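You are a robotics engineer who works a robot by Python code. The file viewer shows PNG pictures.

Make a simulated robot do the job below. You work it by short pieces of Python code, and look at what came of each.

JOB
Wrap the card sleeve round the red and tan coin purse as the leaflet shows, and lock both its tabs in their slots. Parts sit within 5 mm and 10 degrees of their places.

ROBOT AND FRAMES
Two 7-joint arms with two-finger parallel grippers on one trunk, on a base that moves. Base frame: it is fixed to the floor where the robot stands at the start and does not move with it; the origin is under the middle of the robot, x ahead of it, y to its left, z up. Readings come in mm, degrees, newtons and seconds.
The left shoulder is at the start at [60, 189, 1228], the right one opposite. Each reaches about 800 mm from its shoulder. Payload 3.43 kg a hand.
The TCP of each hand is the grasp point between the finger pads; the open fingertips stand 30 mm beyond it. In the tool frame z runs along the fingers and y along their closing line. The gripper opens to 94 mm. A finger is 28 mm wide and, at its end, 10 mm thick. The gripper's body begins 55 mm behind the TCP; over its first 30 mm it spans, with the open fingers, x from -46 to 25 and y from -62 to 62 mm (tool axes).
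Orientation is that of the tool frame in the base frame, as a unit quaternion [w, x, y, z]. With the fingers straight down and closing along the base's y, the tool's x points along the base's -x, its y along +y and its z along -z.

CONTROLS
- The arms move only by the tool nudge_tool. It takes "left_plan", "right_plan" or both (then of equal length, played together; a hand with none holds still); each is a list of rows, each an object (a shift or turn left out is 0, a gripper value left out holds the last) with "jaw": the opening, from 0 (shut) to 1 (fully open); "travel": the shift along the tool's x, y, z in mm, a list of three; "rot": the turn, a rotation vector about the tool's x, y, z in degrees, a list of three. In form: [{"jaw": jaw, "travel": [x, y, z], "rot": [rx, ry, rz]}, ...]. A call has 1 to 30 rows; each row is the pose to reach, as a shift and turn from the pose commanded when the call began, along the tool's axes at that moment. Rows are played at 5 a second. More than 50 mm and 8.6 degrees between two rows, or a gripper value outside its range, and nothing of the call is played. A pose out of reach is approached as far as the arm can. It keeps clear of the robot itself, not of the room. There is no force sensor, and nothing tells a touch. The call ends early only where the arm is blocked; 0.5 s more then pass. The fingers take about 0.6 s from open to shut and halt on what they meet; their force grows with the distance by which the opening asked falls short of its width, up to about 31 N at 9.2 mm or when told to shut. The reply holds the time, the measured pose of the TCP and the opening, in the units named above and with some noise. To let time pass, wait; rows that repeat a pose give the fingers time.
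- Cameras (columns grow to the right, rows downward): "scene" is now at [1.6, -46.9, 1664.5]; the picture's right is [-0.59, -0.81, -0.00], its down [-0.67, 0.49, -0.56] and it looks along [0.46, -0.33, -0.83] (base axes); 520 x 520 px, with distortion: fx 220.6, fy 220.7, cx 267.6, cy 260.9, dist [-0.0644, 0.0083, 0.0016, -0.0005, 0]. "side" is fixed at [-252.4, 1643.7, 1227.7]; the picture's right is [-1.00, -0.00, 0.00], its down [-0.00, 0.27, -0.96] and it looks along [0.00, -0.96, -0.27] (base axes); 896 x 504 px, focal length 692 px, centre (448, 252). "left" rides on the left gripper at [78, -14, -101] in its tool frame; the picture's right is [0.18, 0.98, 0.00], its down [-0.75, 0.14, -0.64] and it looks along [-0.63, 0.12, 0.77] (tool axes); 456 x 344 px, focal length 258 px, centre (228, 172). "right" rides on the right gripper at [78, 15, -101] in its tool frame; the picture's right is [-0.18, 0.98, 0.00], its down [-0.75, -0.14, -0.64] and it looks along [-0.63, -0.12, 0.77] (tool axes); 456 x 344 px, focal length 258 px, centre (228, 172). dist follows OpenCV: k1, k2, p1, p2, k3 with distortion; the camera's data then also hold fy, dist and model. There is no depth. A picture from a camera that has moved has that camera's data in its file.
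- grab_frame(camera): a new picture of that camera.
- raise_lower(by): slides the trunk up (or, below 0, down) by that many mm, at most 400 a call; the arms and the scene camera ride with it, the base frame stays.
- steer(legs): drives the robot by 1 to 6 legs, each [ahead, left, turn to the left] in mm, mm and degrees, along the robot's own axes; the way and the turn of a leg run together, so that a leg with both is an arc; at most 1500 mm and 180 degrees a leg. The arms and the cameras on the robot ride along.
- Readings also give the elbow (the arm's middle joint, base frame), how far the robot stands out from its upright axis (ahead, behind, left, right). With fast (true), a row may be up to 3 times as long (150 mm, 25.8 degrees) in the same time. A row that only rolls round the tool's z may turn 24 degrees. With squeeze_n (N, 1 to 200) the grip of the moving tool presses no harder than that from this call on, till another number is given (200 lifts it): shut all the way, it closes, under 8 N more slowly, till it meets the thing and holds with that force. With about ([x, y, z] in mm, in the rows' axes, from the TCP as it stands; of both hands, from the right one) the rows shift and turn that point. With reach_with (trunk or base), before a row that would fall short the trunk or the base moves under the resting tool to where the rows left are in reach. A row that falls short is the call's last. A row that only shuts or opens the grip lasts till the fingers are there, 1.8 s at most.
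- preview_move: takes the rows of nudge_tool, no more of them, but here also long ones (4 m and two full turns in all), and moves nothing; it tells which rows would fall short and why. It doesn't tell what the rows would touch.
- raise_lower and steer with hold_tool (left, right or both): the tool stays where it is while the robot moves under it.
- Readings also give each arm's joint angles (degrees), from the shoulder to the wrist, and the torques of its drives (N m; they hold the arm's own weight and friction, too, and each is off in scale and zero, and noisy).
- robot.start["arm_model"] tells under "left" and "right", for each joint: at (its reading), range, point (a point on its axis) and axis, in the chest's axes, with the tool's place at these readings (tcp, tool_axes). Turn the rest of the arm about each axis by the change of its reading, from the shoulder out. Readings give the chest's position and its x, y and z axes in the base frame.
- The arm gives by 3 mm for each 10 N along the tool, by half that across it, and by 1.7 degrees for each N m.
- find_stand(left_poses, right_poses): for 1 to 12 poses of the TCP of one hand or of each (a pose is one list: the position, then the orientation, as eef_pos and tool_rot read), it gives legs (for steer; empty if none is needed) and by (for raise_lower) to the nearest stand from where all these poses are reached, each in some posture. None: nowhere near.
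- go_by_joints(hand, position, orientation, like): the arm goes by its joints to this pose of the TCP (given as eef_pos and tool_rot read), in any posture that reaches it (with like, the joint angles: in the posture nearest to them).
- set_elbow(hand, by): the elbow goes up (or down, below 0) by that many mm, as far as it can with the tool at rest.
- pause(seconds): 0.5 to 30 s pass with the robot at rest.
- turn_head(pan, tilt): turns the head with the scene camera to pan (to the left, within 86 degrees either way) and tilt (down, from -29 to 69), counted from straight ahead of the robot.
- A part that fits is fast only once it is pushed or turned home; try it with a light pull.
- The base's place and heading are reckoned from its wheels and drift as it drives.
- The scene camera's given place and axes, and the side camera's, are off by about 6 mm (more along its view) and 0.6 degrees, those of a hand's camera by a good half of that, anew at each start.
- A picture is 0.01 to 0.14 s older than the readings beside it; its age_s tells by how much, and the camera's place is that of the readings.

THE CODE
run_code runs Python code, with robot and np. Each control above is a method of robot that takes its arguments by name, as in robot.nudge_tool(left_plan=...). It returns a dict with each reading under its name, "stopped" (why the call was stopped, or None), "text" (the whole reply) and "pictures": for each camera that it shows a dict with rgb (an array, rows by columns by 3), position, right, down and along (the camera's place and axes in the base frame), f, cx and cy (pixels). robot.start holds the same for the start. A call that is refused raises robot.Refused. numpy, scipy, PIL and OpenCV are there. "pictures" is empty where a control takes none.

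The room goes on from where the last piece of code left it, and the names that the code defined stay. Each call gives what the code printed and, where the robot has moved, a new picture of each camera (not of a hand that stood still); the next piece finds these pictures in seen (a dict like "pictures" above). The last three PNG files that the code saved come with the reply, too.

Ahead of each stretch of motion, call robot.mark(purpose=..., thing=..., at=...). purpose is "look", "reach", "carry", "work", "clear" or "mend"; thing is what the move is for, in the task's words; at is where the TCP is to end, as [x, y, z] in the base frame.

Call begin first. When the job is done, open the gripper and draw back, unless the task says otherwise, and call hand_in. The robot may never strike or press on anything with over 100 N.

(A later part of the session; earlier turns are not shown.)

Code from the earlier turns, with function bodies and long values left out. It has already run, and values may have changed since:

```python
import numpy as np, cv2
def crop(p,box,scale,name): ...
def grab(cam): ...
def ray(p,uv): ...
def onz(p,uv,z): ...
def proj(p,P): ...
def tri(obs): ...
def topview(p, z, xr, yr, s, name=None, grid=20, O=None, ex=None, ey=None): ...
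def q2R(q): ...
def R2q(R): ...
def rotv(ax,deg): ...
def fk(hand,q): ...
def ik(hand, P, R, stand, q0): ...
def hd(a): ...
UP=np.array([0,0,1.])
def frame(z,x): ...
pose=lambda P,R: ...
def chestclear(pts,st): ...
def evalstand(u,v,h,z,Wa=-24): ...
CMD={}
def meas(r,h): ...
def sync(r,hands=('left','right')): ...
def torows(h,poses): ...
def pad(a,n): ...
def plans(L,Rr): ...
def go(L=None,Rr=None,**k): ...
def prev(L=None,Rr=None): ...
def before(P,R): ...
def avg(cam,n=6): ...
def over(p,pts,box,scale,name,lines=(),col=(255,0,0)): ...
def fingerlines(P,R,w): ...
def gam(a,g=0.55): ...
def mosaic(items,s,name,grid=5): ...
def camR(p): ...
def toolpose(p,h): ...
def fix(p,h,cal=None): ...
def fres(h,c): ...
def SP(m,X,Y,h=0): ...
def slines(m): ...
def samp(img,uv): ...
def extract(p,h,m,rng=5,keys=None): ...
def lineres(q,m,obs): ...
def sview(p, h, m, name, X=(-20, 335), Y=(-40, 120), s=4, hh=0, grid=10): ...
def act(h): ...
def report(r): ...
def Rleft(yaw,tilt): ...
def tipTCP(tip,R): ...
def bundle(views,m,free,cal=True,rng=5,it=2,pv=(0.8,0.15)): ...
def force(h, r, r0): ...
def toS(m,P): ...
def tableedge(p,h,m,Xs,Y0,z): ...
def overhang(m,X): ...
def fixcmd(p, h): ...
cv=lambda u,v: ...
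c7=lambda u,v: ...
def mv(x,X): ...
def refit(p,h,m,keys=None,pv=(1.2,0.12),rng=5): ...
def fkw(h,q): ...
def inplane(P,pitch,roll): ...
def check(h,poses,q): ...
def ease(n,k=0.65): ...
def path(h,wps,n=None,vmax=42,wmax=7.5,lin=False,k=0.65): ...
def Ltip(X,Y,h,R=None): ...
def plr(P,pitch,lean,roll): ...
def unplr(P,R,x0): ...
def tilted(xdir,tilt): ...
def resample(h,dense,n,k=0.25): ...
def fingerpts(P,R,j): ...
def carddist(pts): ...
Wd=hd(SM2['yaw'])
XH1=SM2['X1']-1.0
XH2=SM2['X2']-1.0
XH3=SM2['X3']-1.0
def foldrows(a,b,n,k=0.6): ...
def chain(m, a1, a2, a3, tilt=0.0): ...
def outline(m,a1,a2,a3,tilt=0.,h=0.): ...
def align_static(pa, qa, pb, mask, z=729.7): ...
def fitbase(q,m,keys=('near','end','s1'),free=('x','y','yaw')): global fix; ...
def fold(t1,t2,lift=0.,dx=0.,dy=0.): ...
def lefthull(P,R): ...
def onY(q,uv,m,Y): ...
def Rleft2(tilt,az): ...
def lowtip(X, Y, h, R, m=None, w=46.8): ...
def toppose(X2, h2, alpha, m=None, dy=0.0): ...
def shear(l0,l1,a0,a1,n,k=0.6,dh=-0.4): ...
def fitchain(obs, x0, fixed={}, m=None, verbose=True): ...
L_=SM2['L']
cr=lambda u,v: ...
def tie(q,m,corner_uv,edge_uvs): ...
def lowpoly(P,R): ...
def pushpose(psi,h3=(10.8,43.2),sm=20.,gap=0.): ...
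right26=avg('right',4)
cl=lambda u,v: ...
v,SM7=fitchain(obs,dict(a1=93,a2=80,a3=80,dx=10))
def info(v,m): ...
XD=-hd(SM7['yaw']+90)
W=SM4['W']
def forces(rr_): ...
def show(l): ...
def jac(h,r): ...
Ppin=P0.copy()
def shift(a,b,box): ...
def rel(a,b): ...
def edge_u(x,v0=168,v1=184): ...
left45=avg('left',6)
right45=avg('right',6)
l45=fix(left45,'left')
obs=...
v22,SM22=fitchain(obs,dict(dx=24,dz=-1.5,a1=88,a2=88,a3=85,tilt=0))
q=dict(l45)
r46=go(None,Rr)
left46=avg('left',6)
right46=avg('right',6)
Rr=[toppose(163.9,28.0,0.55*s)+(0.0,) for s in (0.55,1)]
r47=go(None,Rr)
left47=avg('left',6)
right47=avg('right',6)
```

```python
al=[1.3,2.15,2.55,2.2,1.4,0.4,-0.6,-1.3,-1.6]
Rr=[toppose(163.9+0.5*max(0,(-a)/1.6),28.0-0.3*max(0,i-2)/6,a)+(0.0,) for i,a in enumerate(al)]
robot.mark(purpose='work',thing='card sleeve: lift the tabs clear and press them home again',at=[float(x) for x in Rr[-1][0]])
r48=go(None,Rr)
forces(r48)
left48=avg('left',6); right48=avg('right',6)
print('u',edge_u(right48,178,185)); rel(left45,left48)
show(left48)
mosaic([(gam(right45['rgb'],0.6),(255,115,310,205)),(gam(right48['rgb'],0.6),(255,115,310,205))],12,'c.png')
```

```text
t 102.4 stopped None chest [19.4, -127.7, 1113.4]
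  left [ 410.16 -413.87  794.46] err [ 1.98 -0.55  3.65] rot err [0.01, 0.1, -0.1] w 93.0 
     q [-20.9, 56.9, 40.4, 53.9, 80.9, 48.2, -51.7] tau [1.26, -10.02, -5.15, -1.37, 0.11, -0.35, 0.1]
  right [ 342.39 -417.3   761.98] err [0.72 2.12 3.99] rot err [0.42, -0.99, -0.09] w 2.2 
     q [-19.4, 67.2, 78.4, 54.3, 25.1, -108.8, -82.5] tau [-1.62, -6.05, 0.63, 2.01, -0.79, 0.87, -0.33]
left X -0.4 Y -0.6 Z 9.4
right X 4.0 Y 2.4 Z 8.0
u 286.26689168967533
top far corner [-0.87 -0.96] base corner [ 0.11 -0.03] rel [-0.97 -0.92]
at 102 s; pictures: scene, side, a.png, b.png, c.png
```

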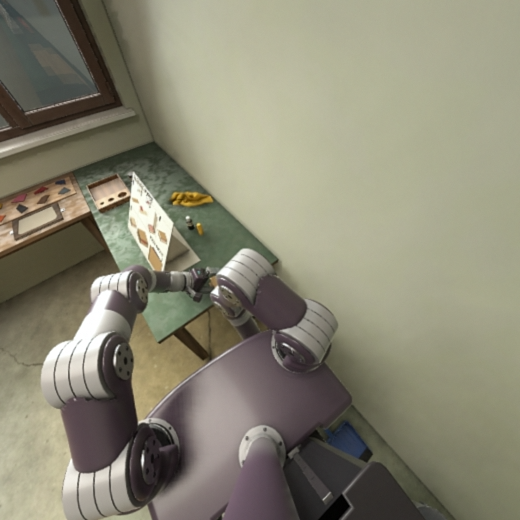

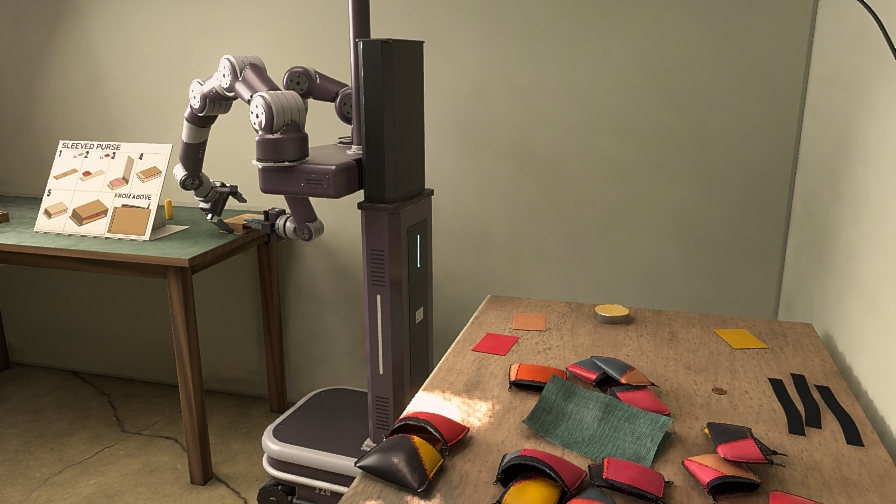

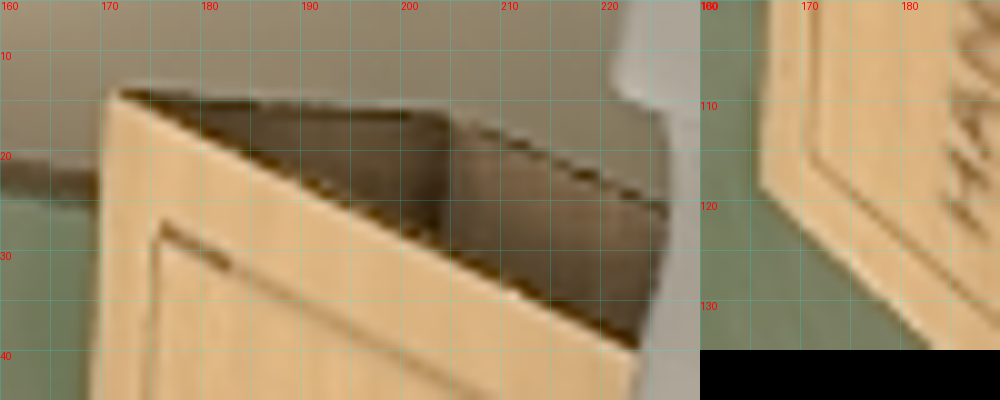

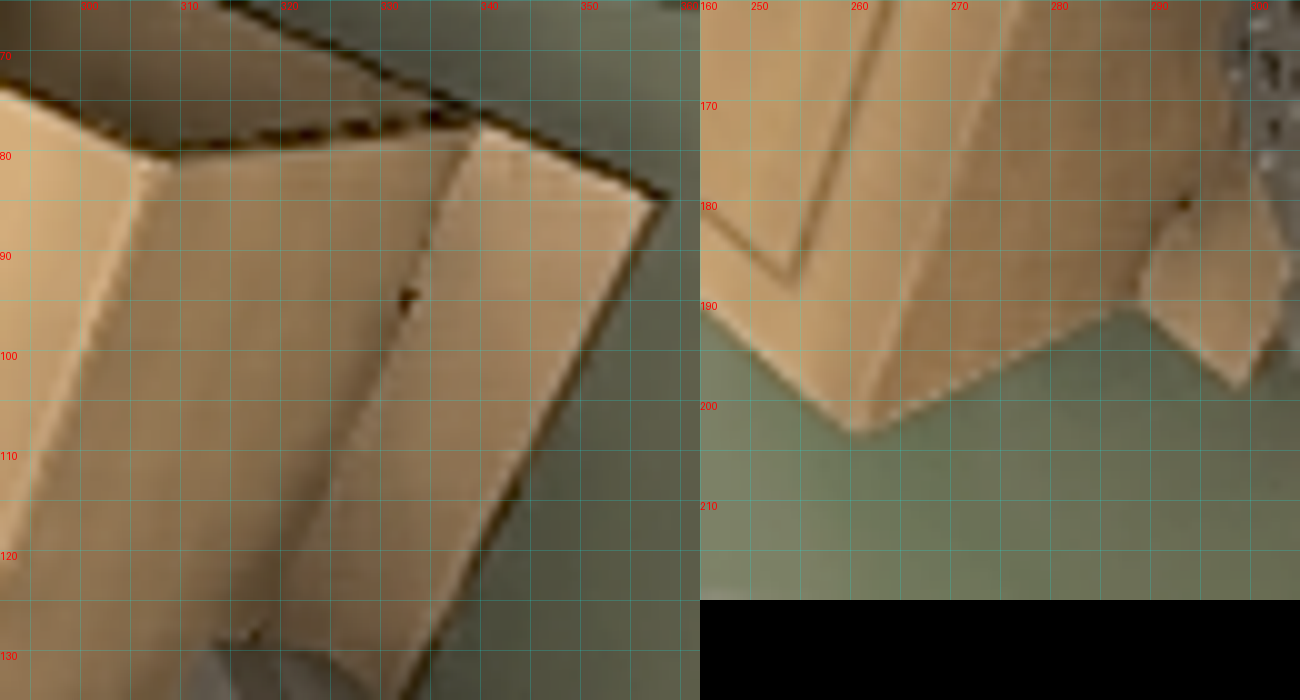

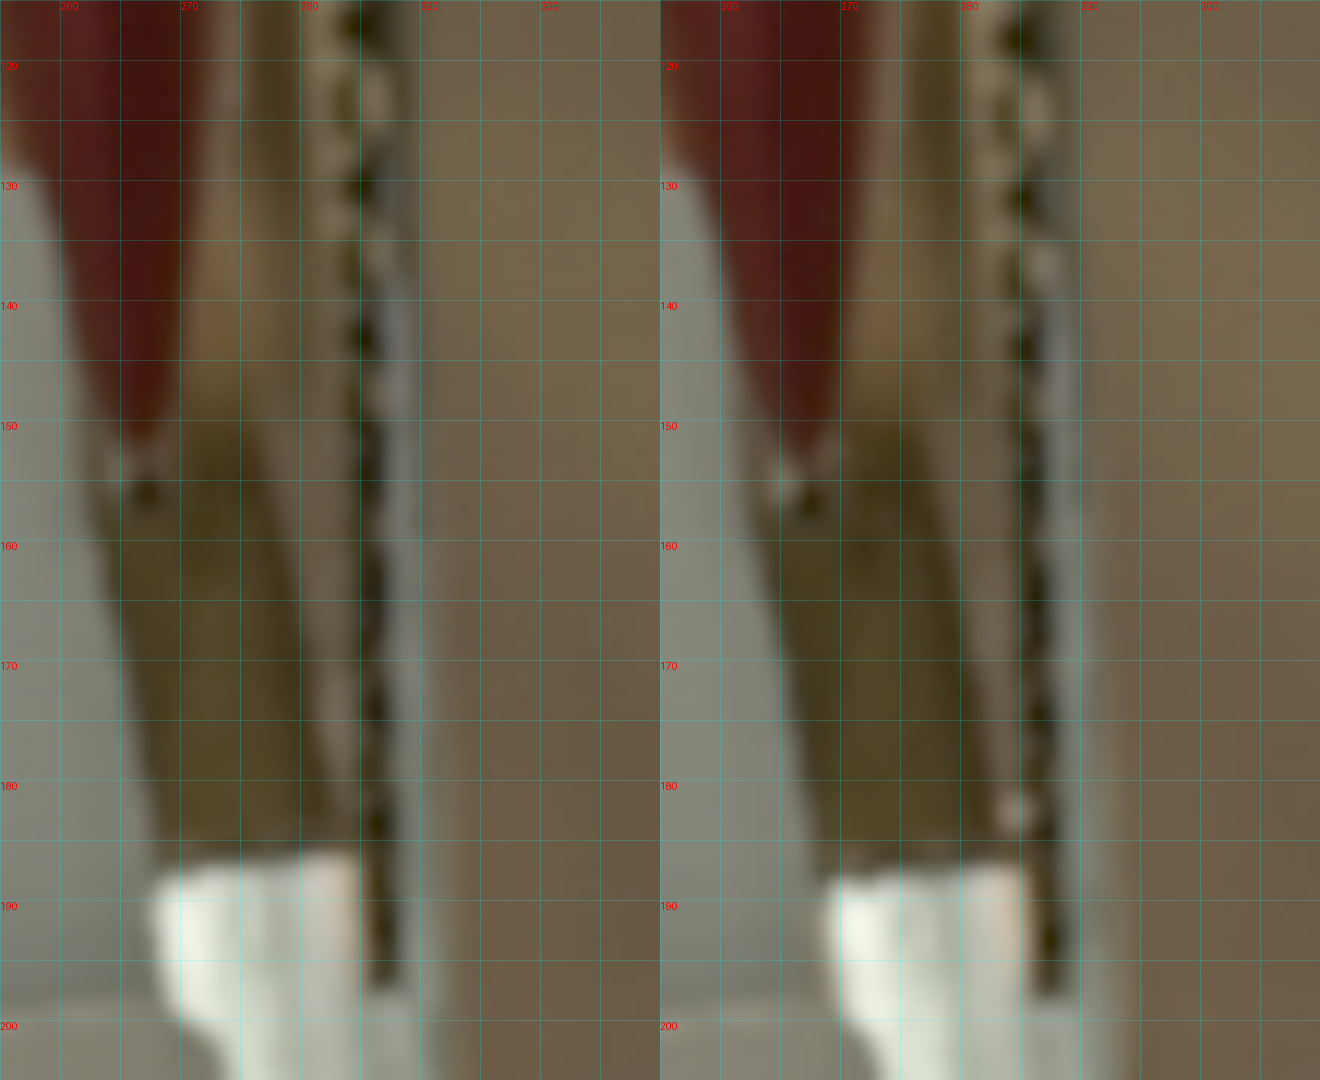

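```python
l48=fix(left48,'left')
obs=[(l48,(358.0,85.3),0,0,0,0),(l48,(299.0,199.3),0,0,W,0),(l48,(334.1,94.2),0,9.4,9.1,0),(l48,(293.5,181.6),0,9.4,W-9.1,0),
(l48,(339.8,77.6),3,L_,0,-3),(l48,(170.7,13.8),2,XH2,0,-3),(l48,(165.8,118.8),2,XH2,W,-3),
(l48,(205.7,17.2),0,XH1-1.5,0,0),(l48,(309.0,81.0),3,XH3,0,-3),(l48,(261.6,203.6),3,XH3,W,-3),(l48,(288.6,190.5),3,L_,W,-3)]
v23,SM23=fitchain(obs,dict(dx=24,dz=-1.5,a1=88,a2=88,a3=85,tilt=0)); info(v23,SM23)
r48c=fix(right48,'right')
crop(gam(right48['rgb'],0.7),(170,0,400,210),5,'c.png')
mosaic([(gam(right48['rgb'],0.6),(225,20,290,70)),(gam(right26['rgb'],0.6),(225,0,290,50))],10,'a.png')
print('overhang',overhang(SM23,0),overhang(SM23,66),overhang(SM23,133))
print('right TCP',toS(SM23,CMD['right'][0]), 'axes',np.array([XD,Wd,UP])@CMD['right'][1])
```

```text
{'dx': (28.17, 0.18), 'dy': (-0.23, 0.15), 'dz': (-1.02, 0.36), 'dyaw': (-0.39, 0.08), 'a1': (87.84, 0.44), 'a2': (92.28, 0.51), 'a3': (88.12, 0.52), 'tilt': (0.03, 0.16)} 
res [-0.4, -0.2, 0.3, -0.2, 0.1, 0.1, 0.1, 0.3, 0.5, -0.4, -0.6, 0.1, 0.4, -0.1, 0.3, -0.1, -0.2, 0.6, -0.0, 0.2, -0.2, -0.4]
hinge 3 [12.76 -0.   28.15] tab end [11.81 -0.   -3.2 ] alpha -0.1
overhang -9.358138182287368 0.41291545225960213 10.332015353996681
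right TCP [ 49.95 -17.17  26.32] axes [[ 1.    0.03  0.01]
 [-0.    0.    1.  ]
 [ 0.03 -1.   -0.  ]]
at 102 s; pictures: c.png, a.png
```

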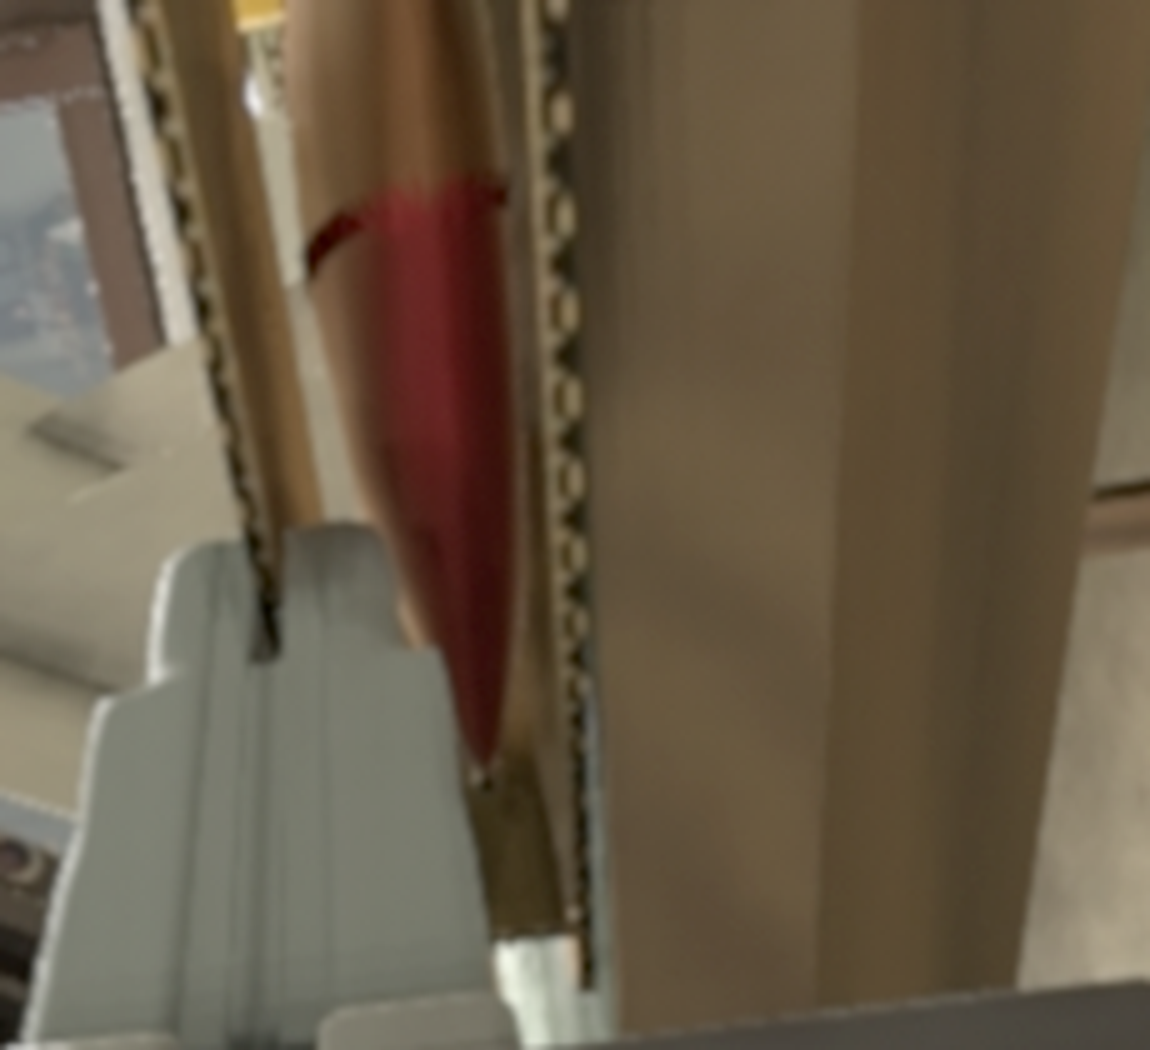

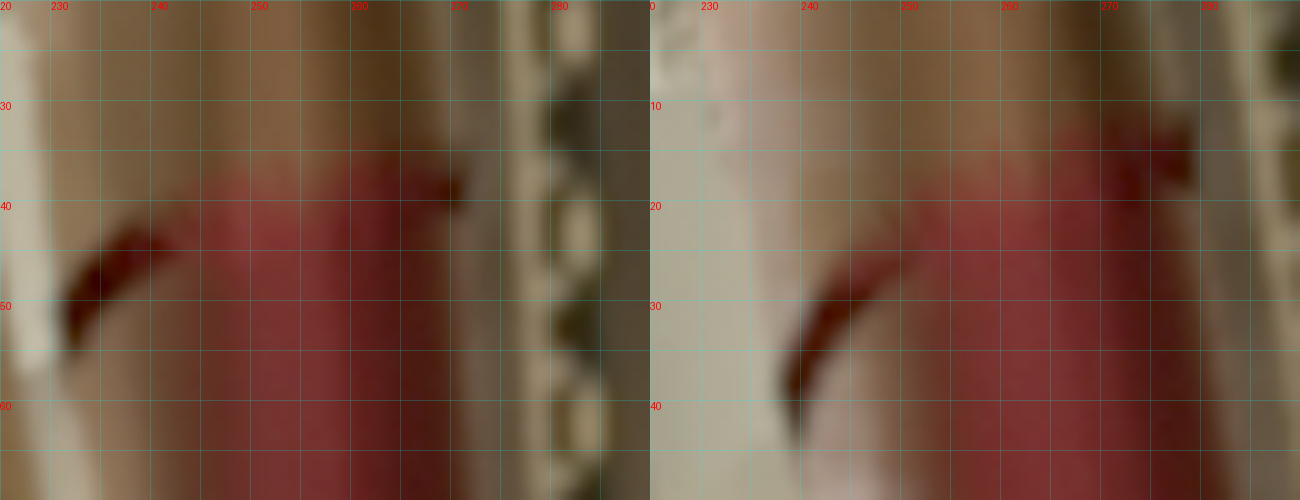

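```python
mosaic([(gam(right26['rgb'],0.6),(270,120,330,200)),(gam(right48['rgb'],0.6),(250,130,310,210))],11,'a.png')
def marks(p_,m,corner,sb,tip):
    q=fix(p_,'right'); Pc=onY(q,corner,m,0); c=toS(m,Pc)
    return [np.round(toS(m,onY(q,uv,m,Y))-c*np.array([1,0,1]),1) for uv,Y in ((sb,11),(tip,22))]
print('now',marks(right48,SM23,(287.3,198.3),(270.5,39.0),(267.3,156.6)))
print('before',marks(right26,SM7,(313.7,184.8),(278.3,16.0),(287.3,143.0)))
```

```text
now [array([91.7, 11. ,  3.3]), array([18.3, 22. ,  9.1])]
before [array([92.6, 11. ,  2.3]), array([19.5, 22. ,  9.1])]
at 102 s; pictures: a.png
```

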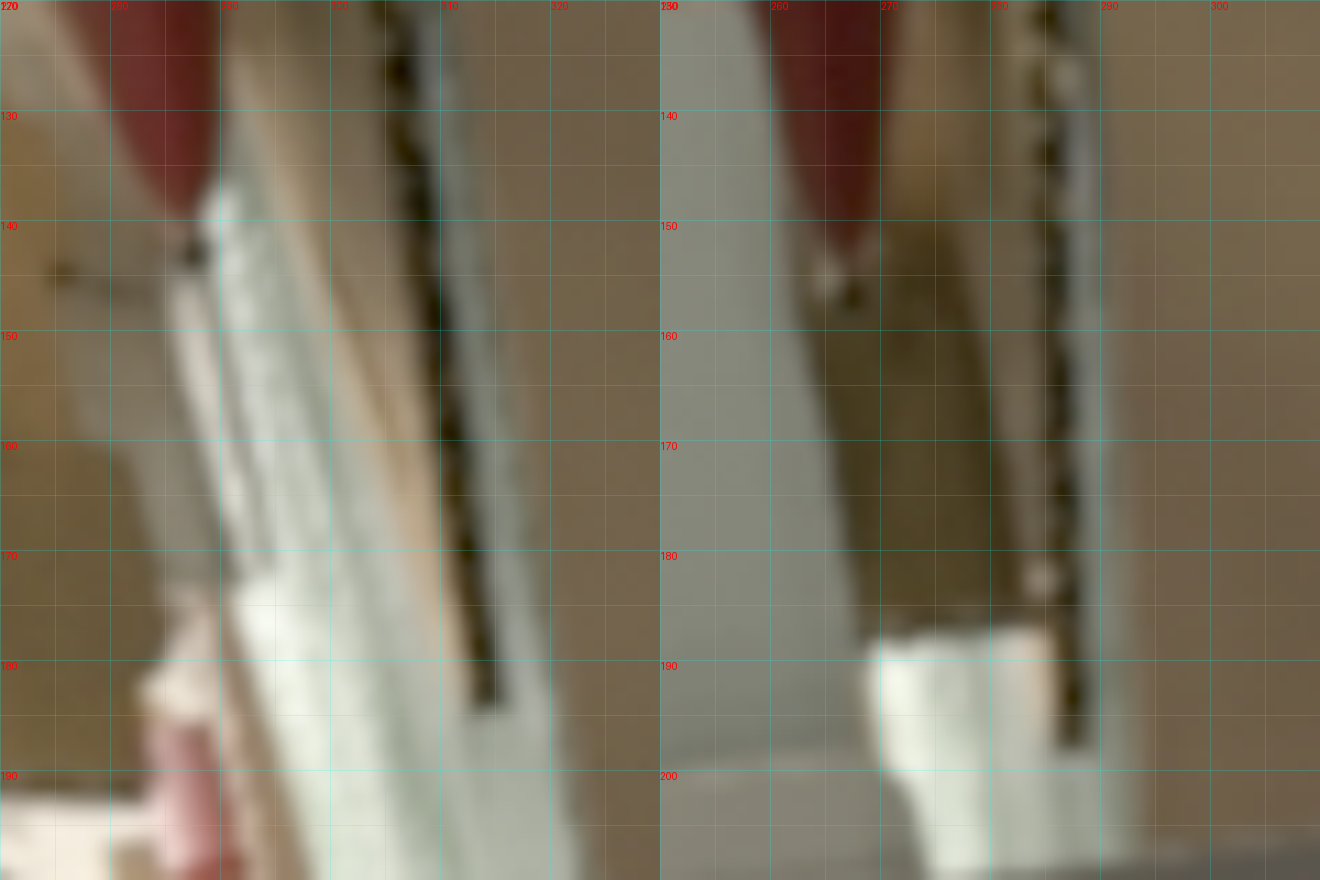

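```python
for n in [k for k in globals() if k.startswith('SM') and isinstance(globals()[k],dict)][:4]:
    m=globals()[n]; print(n,{k:round(float(m[k]),1) for k in ('x','y','z','yaw')},'origin in present frame',toS(SM23,SP(m,0,0)))
mv=Wd*26-XD*16
m2=dict(SM23); m2['x']+=mv[0]; m2['y']+=mv[1]
print('overhang after',overhang(m2,0),overhang(m2,135))
Pn,Rn=toppose(165.0,27.4,-0.35)
P0,R0=CMD['left']; print('left now rel Ppin',(P0-Ppin)@XD,(P0-Ppin)@UP)
offL=[(-1.5,1.5,0),(-2.3,8,0),(-3,20,0.03),(-2,32,0.15),(2,39,0.35),(7,40,0.6),(10.5,38.5,0.82),(12.3,35.5,0.96),(13,32,1),(13.5,28,1),(14,25,1),(14.3,23.5,1)]
L=[(Ppin+XD*a+UP*b+mv*s,R0,1.0) for a,b,s in offL]
sr=[0,0,0.03,0.15,0.35,0.6,0.82,0.96,1,1,1,1]
Pr0,Rr0=CMD['right']
Rr=[]
for i,s in enumerate(sr):
    w=min(1,(i+1)/2); P,R=toppose(164.4+0.6*w,27.7-0.3*w,-1.6+1.25*w); Rr.append((P+mv*s,R,0.0))
prev(L,Rr)
```

```text
SM {'x': 421.5, 'y': -352.9, 'z': 732.7, 'yaw': -21.5} origin in present frame [-44.3   26.72   1.02]
SM2 {'x': 395.5, 'y': -342.1, 'z': 732.7, 'yaw': -25.3} origin in present frame [-43.    -1.41   1.02]
SM3 {'x': 397.0, 'y': -341.3, 'z': 732.7, 'yaw': -25.2} origin in present frame [-44.34  -0.41   1.02]
SM4 {'x': 390.5, 'y': -356.1, 'z': 732.7, 'yaw': -24.8} origin in present frame [-28.17   0.04   1.02]
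overhang after -37.6290236297621 -17.642777559097844
left now rel Ppin -1.3000000000000138 -1.2999999999999545
every row is in reach
at 102 s; pictures: scene, side
```

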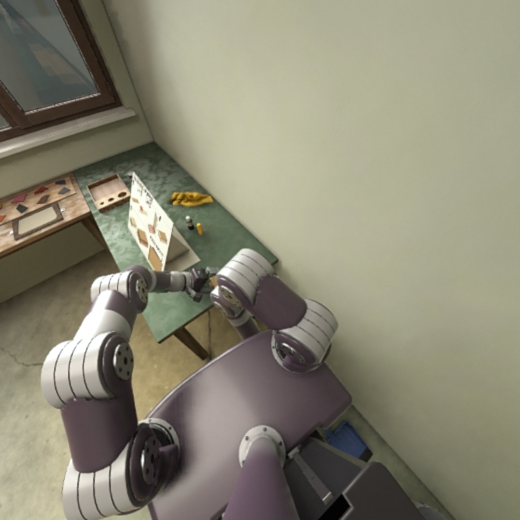

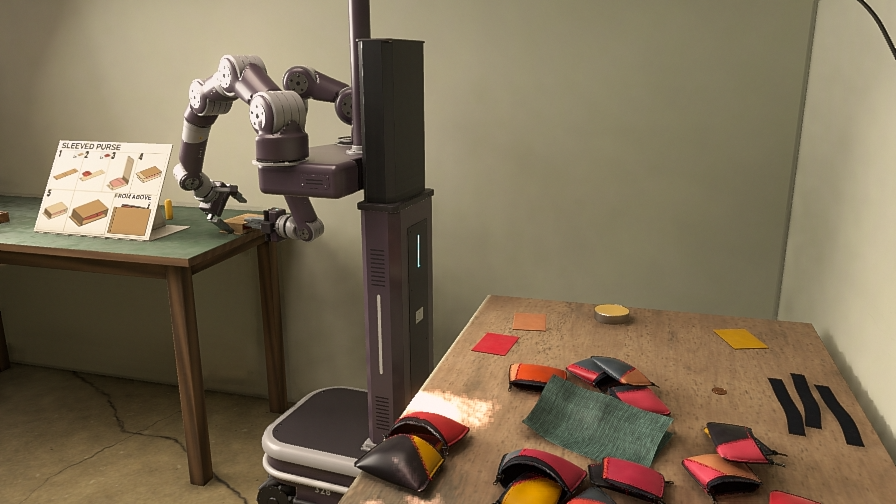

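```python
robot.mark(purpose='carry',thing='closed card sleeve with the coin purse: back onto the table, tabs pressed home',at=[float(x) for x in Rr[-1][0]])
r49=go(L,Rr)
forces(r49)
left49=avg('left',6); right49=avg('right',6)
print('u',edge_u(right49,178,185))
crop(gam(left49['rgb'],0.7),(150,0,410,240),5,'a.png')
crop(gam(right49['rgb'],0.7),(170,0,400,210),5,'c.png')
```

```text
t 104.9 stopped None chest [19.2, -127.9, 1113.4]
  left [ 434.38 -421.84  822.97] err [2.5  2.22 7.36] rot err [0.22, 0.04, -0.15] w 92.7 
     q [-19.7, 57.2, 35.6, 52.7, 74.9, 49.9, -44.3] tau [-0.4, -8.79, -4.0, -1.02, 0.09, -1.01, 0.03]
  right [ 370.12 -414.8   761.34] err [-1.55  1.72  1.77] rot err [-0.03, -0.66, -0.06] w 2.2 
     q [-20.2, 67.3, 75.2, 53.1, 25.4, -104.6, -83.6] tau [-2.09, -7.81, -1.47, 0.81, -0.95, 0.49, 0.03]
left X -4.8 Y -2.1 Z 13.7
right X 5.8 Y -1.8 Z 6.7
u 285.6997405894726
at 105 s; pictures: scene, right, left, side, a.png, c.png
```

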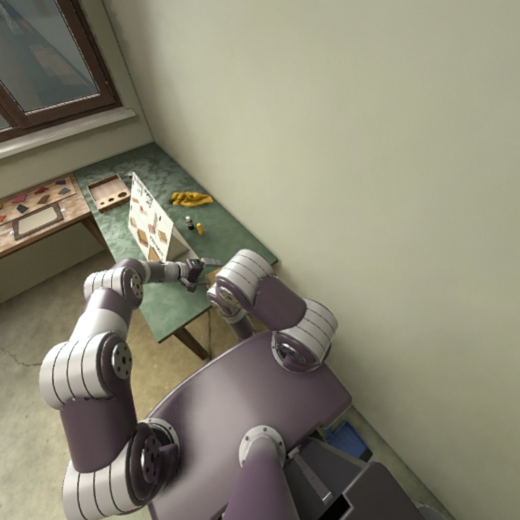

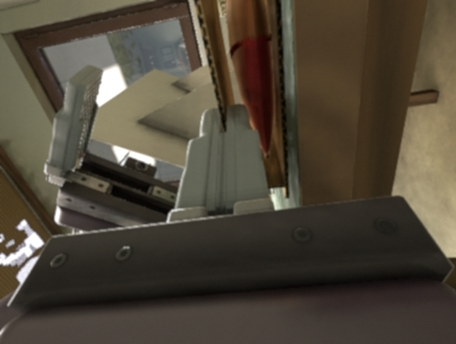

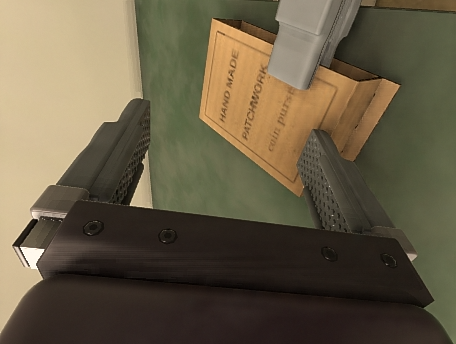

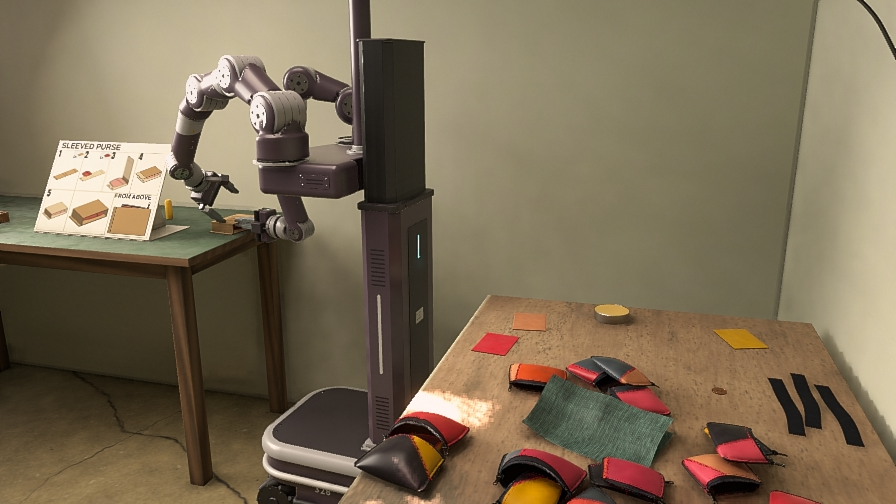

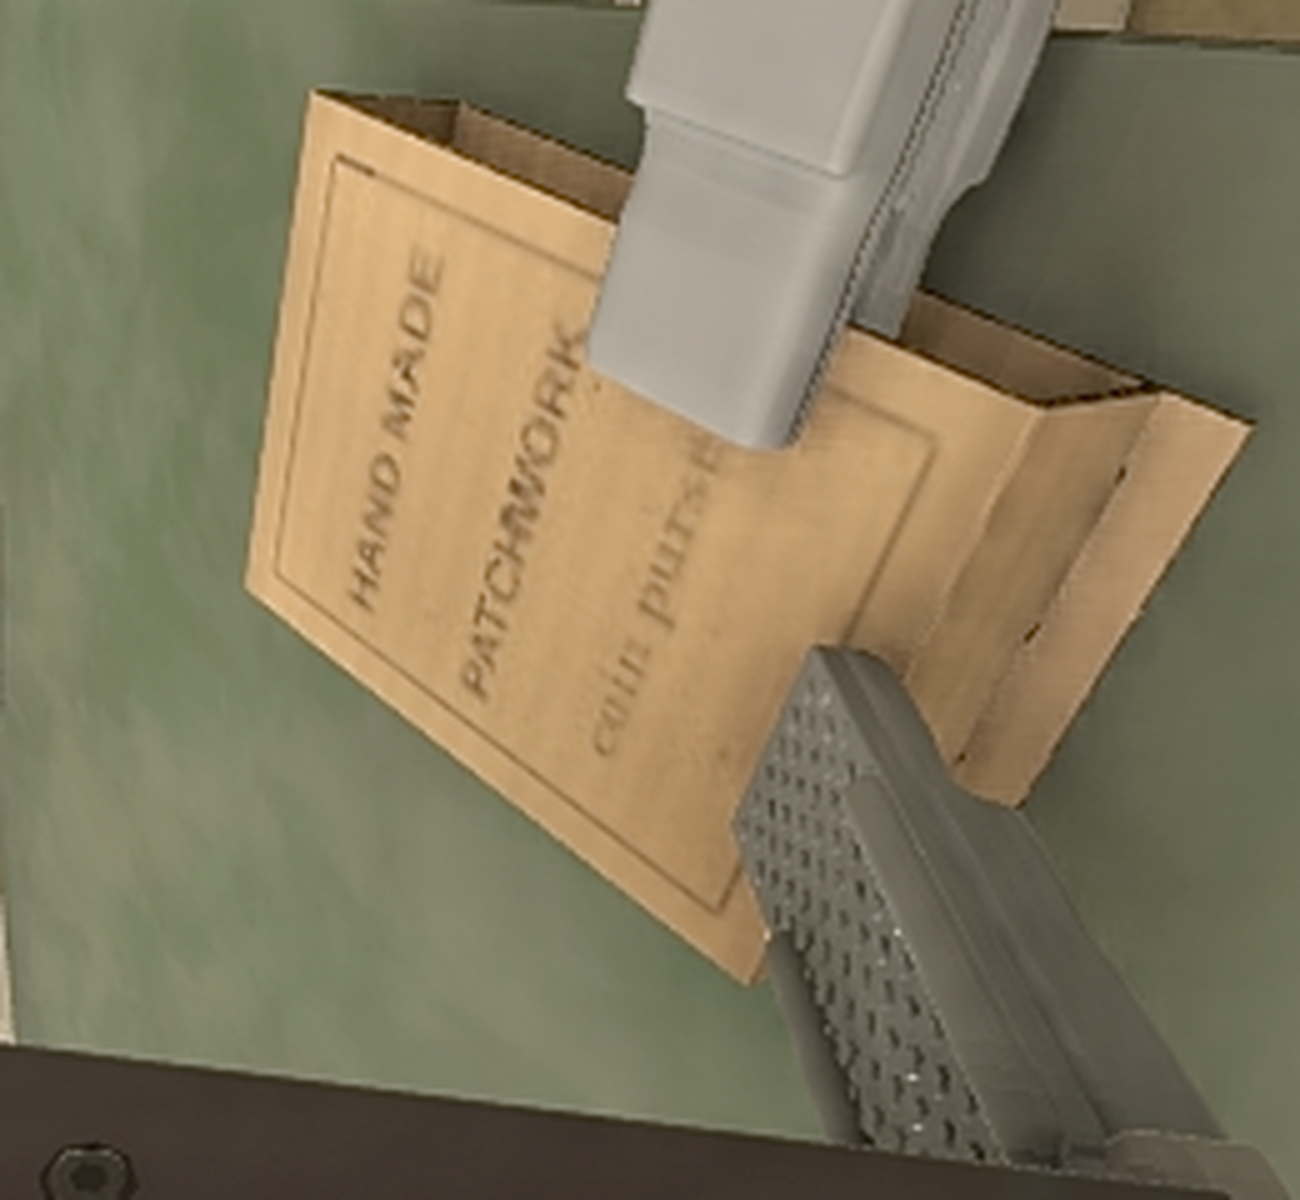

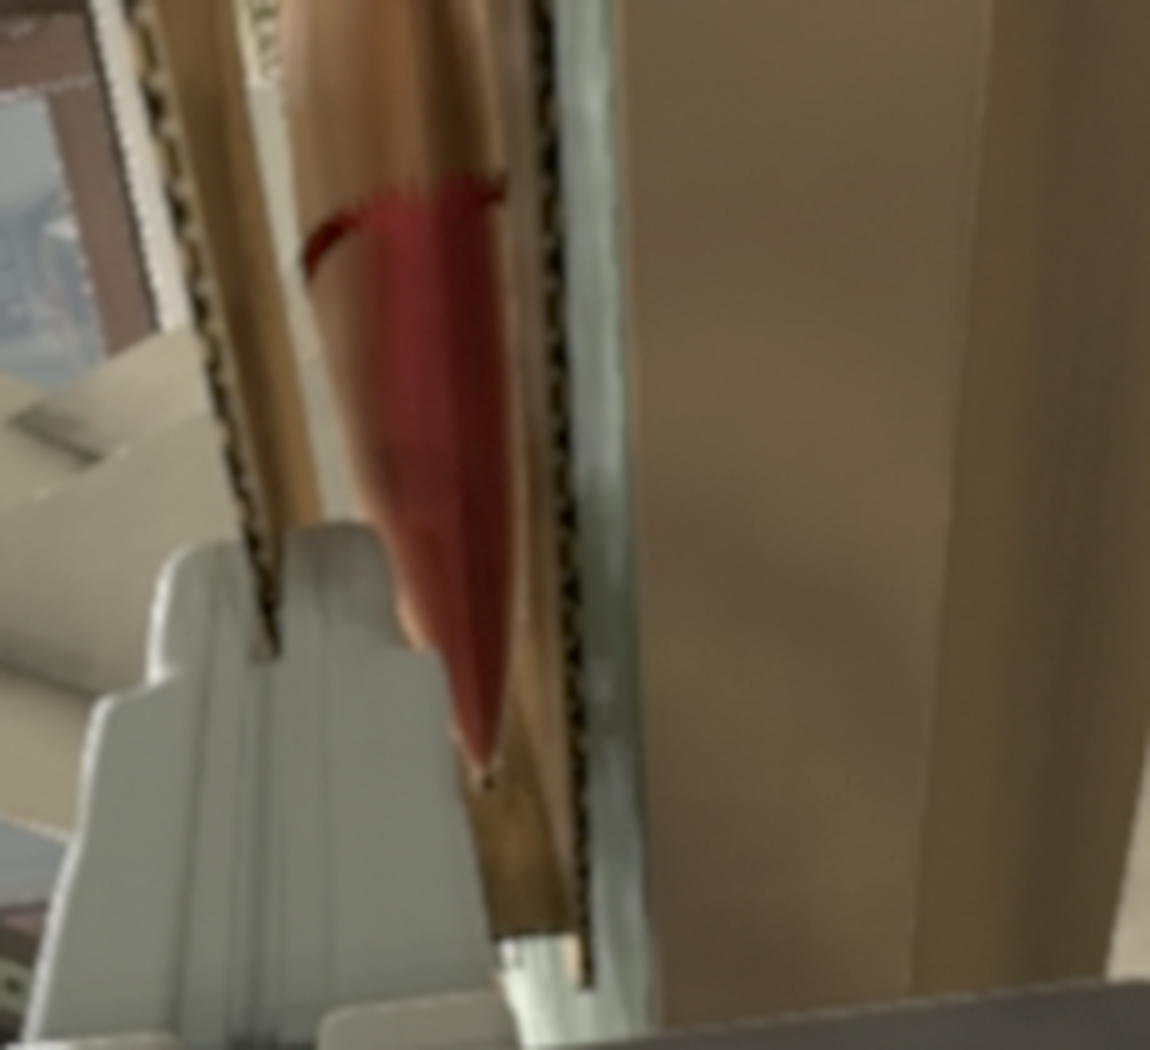

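```python
Pr0,Rr0=CMD['right']; Pl0,Rl0=CMD['left']
offR=[(0,1.2,0.09),(-1,2.0,0.09),(-7,2.2,0.09),(-18,2.4,0.09),(-32,5,0.1),(-45,16,0.18),(-54,35,0.4),(-60,57,0.65),(-63,76,0.88),(-64.5,87,1.0),(-65,90,1.0)]
Rr=[(Pr0+Wd*a+UP*b,Rr0,j) for a,b,j in offR]
offL=[(0,0),(0,0),(0,0),(-0.2,1.5),(-1.2,7),(-4,19),(-12,39),(-22,61),(-31,80),(-37,91),(-39,95)]
L=[(Pl0+XD*a+UP*b,Rl0,1.0) for a,b in offL]
prev(L,Rr)
```

```text
every row is in reach
at 105 s; pictures: scene, side
```

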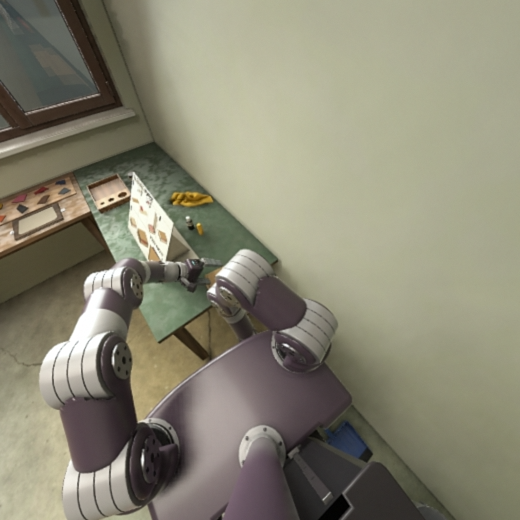

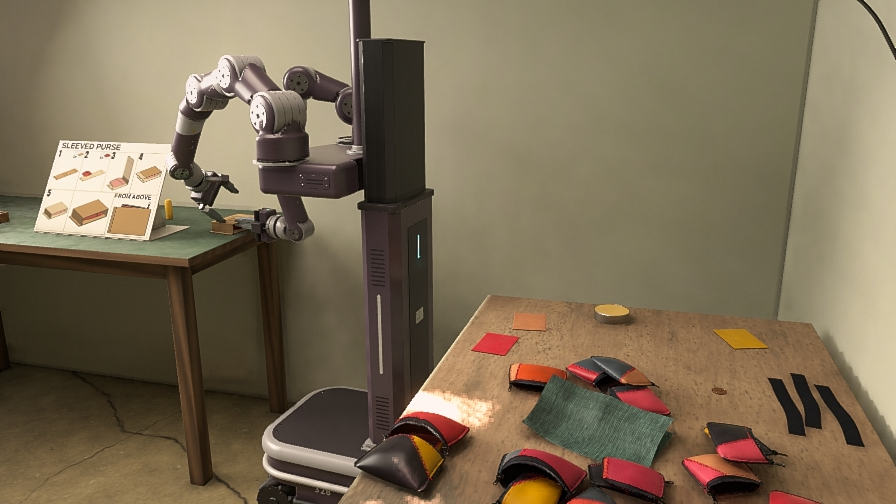

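```python
robot.mark(purpose='clear',thing='card sleeve with the coin purse',at=[float(x) for x in Rr[-1][0]])
r50=go(L,Rr)
left50=avg('left',8); right50=avg('right',8); scene50=avg('scene',6)
crop(gam(left50['rgb'],0.8),(0,0,456,344),3,'a.png')
crop(gam(right50['rgb'],0.7),(0,0,456,344),3,'b.png')
crop(scene50,(150,200,280,330),8,'c.png')
```

```text
t 107.2 stopped None chest [22.7, -128.5, 1113.6]
  left [ 449.44 -390.83  906.96] err [ 1.17 -2.15 -3.65] rot err [-0.02, 0.17, -0.12] w 93.9 
     q [-15.4, 41.2, 37.2, 63.5, 69.9, 53.5, -41.3] tau [0.92, -13.87, -8.85, -3.59, 0.78, 0.69, 0.13]
  right [ 313.75 -388.79  836.61] err [  0.86  -0.01 -12.96] rot err [-0.13, -0.12, 0.39] w 93.9 
     q [-32.4, 45.1, 87.2, 73.5, 39.2, -110.7, -74.5] tau [-1.12, -8.1, -1.9, 1.16, 0.48, -1.15, 0.02]
at 107 s; pictures: scene, right, left, side, a.png, b.png, c.png
```

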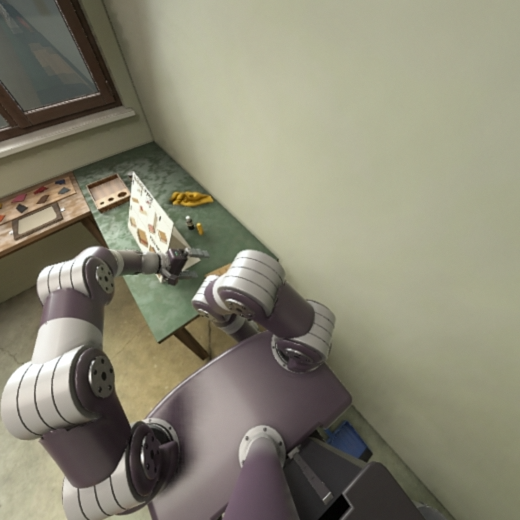

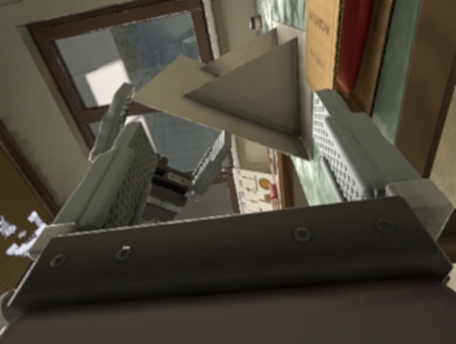

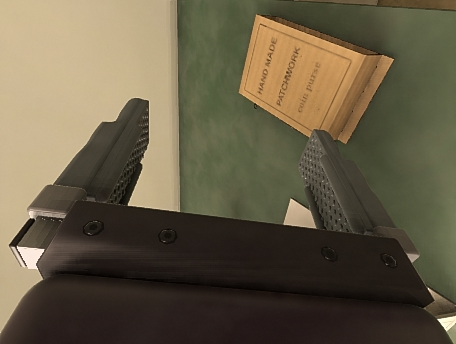

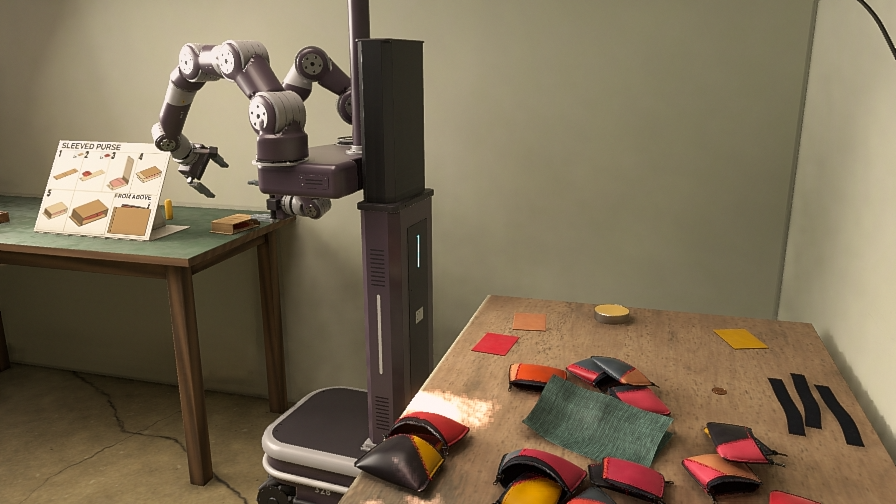

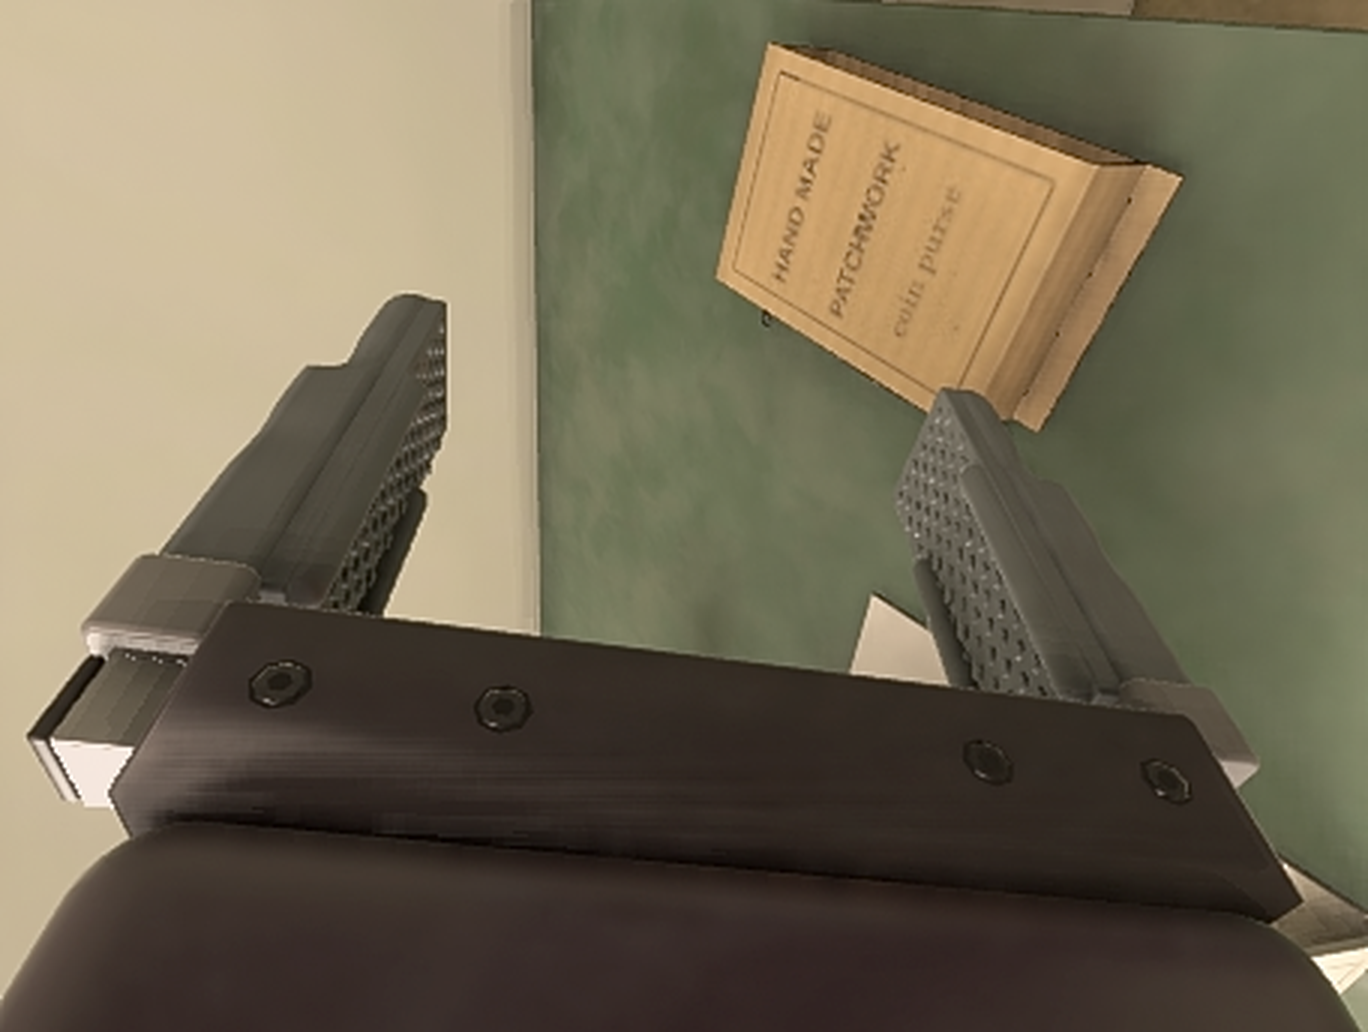

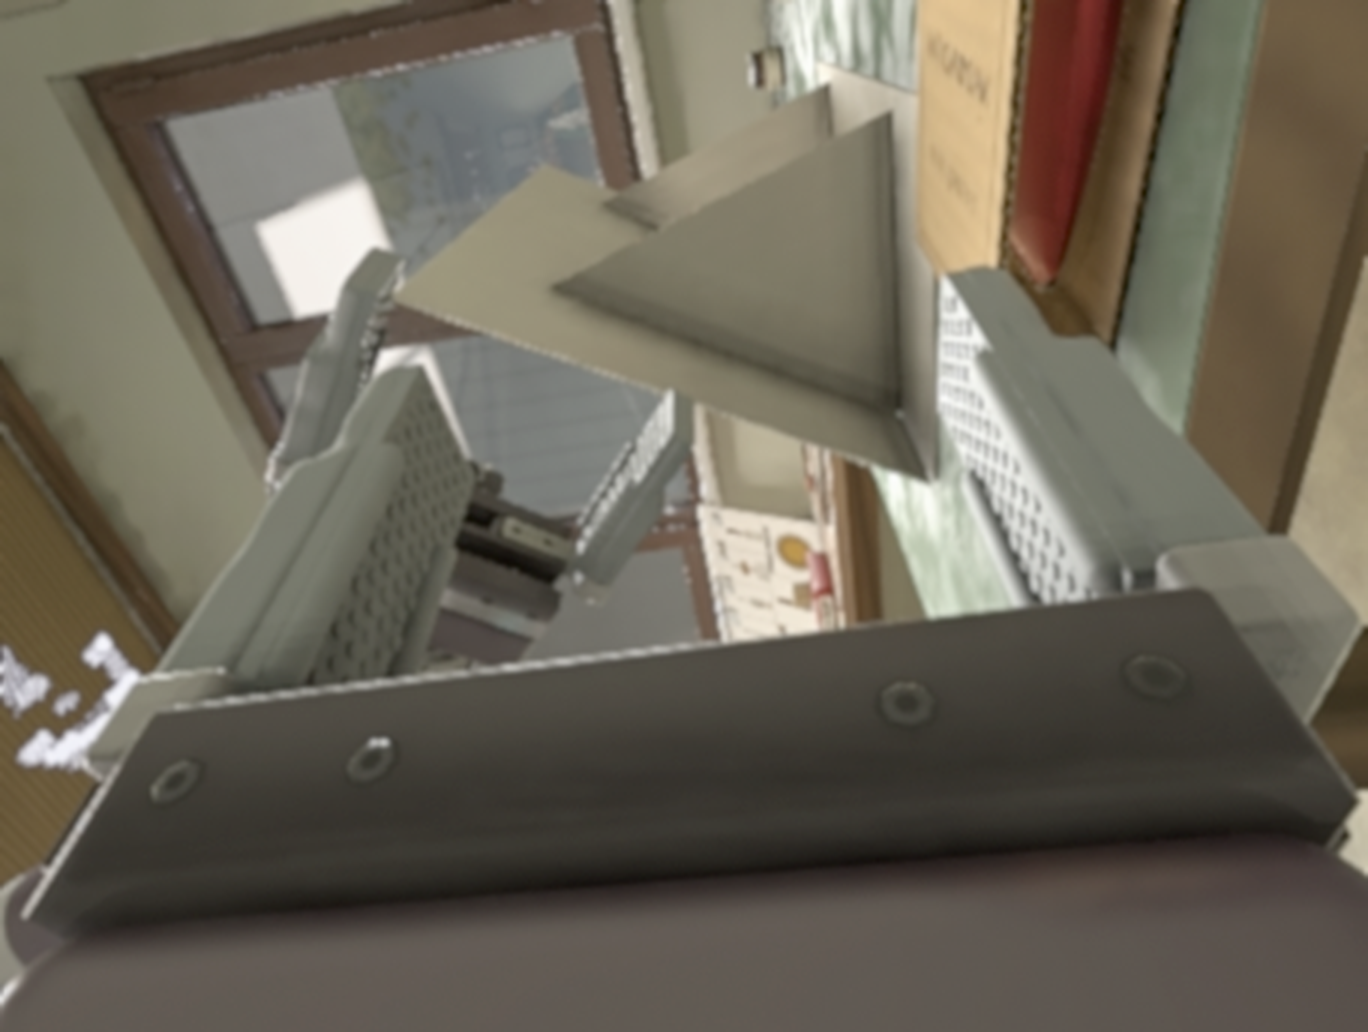

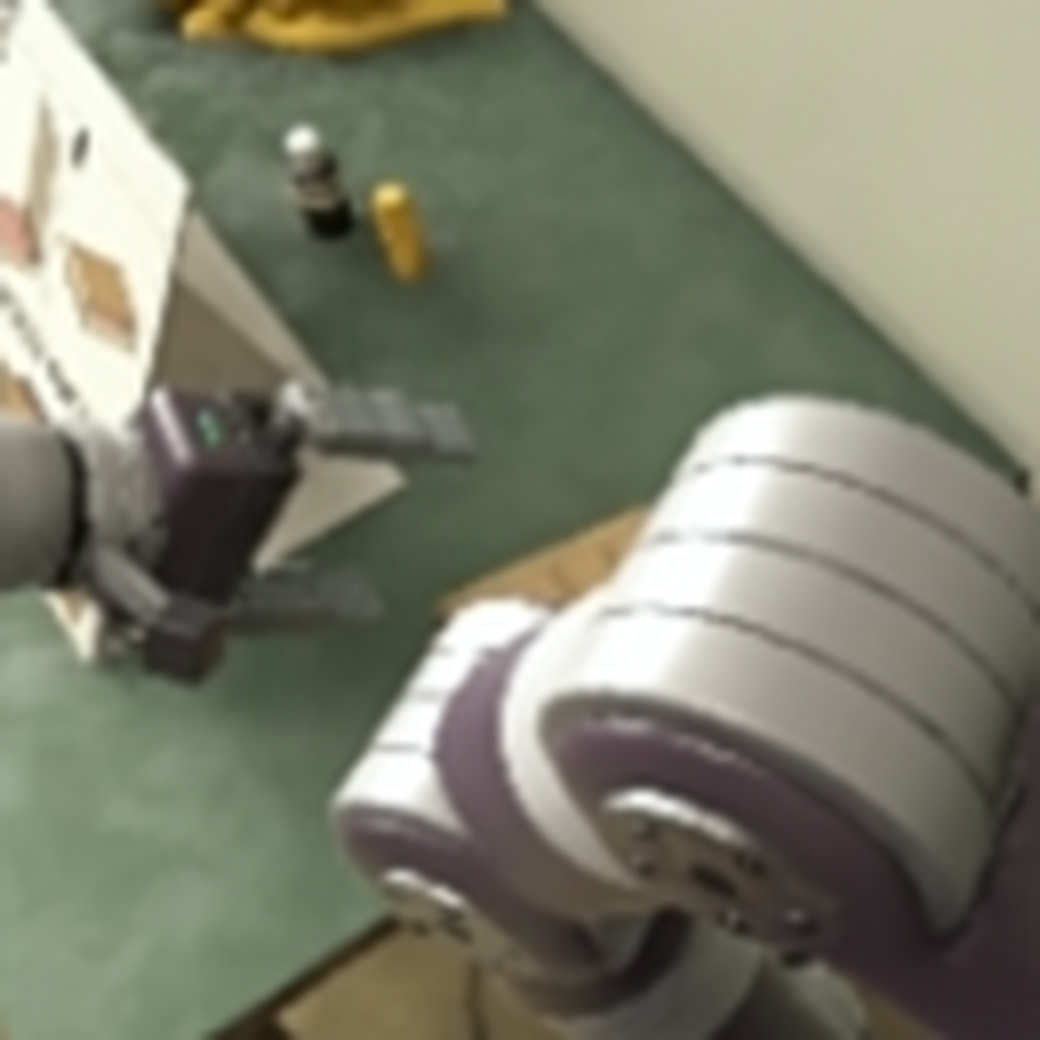

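```python
print(r50['text'][:400])
g=gam(left50['rgb'],0.7)
mosaic([(g,(355,45,400,100)),(g,(325,105,365,150))],14,'a.png')
mosaic([(g,(248,8,288,38)),(g,(232,82,267,114))],16,'b.png')
mosaic([(gam(right50['rgb'],0.6),(325,60,395,125))],14,'c.png')
```

```text
clock: 107.2
left_eef_pos: [448.4, -389.6, 908.9]
left_tool_rot: [-0.094, 0.198, 0.883, -0.415]
left_grip_width: 93.9
left_joint angles: [-15.4, 41.2, 37.2, 63.5, 69.9, 53.5, -41.3]
left_joint torques: [0.92, -13.87, -8.85, -3.59, 0.78, 0.69, 0.13]
left_elbow: [360.4, -132.3, 1232.8]
right_eef_pos: [314.6, -388.0, 834.7]
right_tool_rot: [-0.38, 0.382, -0.594, 0.597]
right_grip_width: 93.9
right_jo
at 107 s; pictures: a.png, b.png, c.png
```

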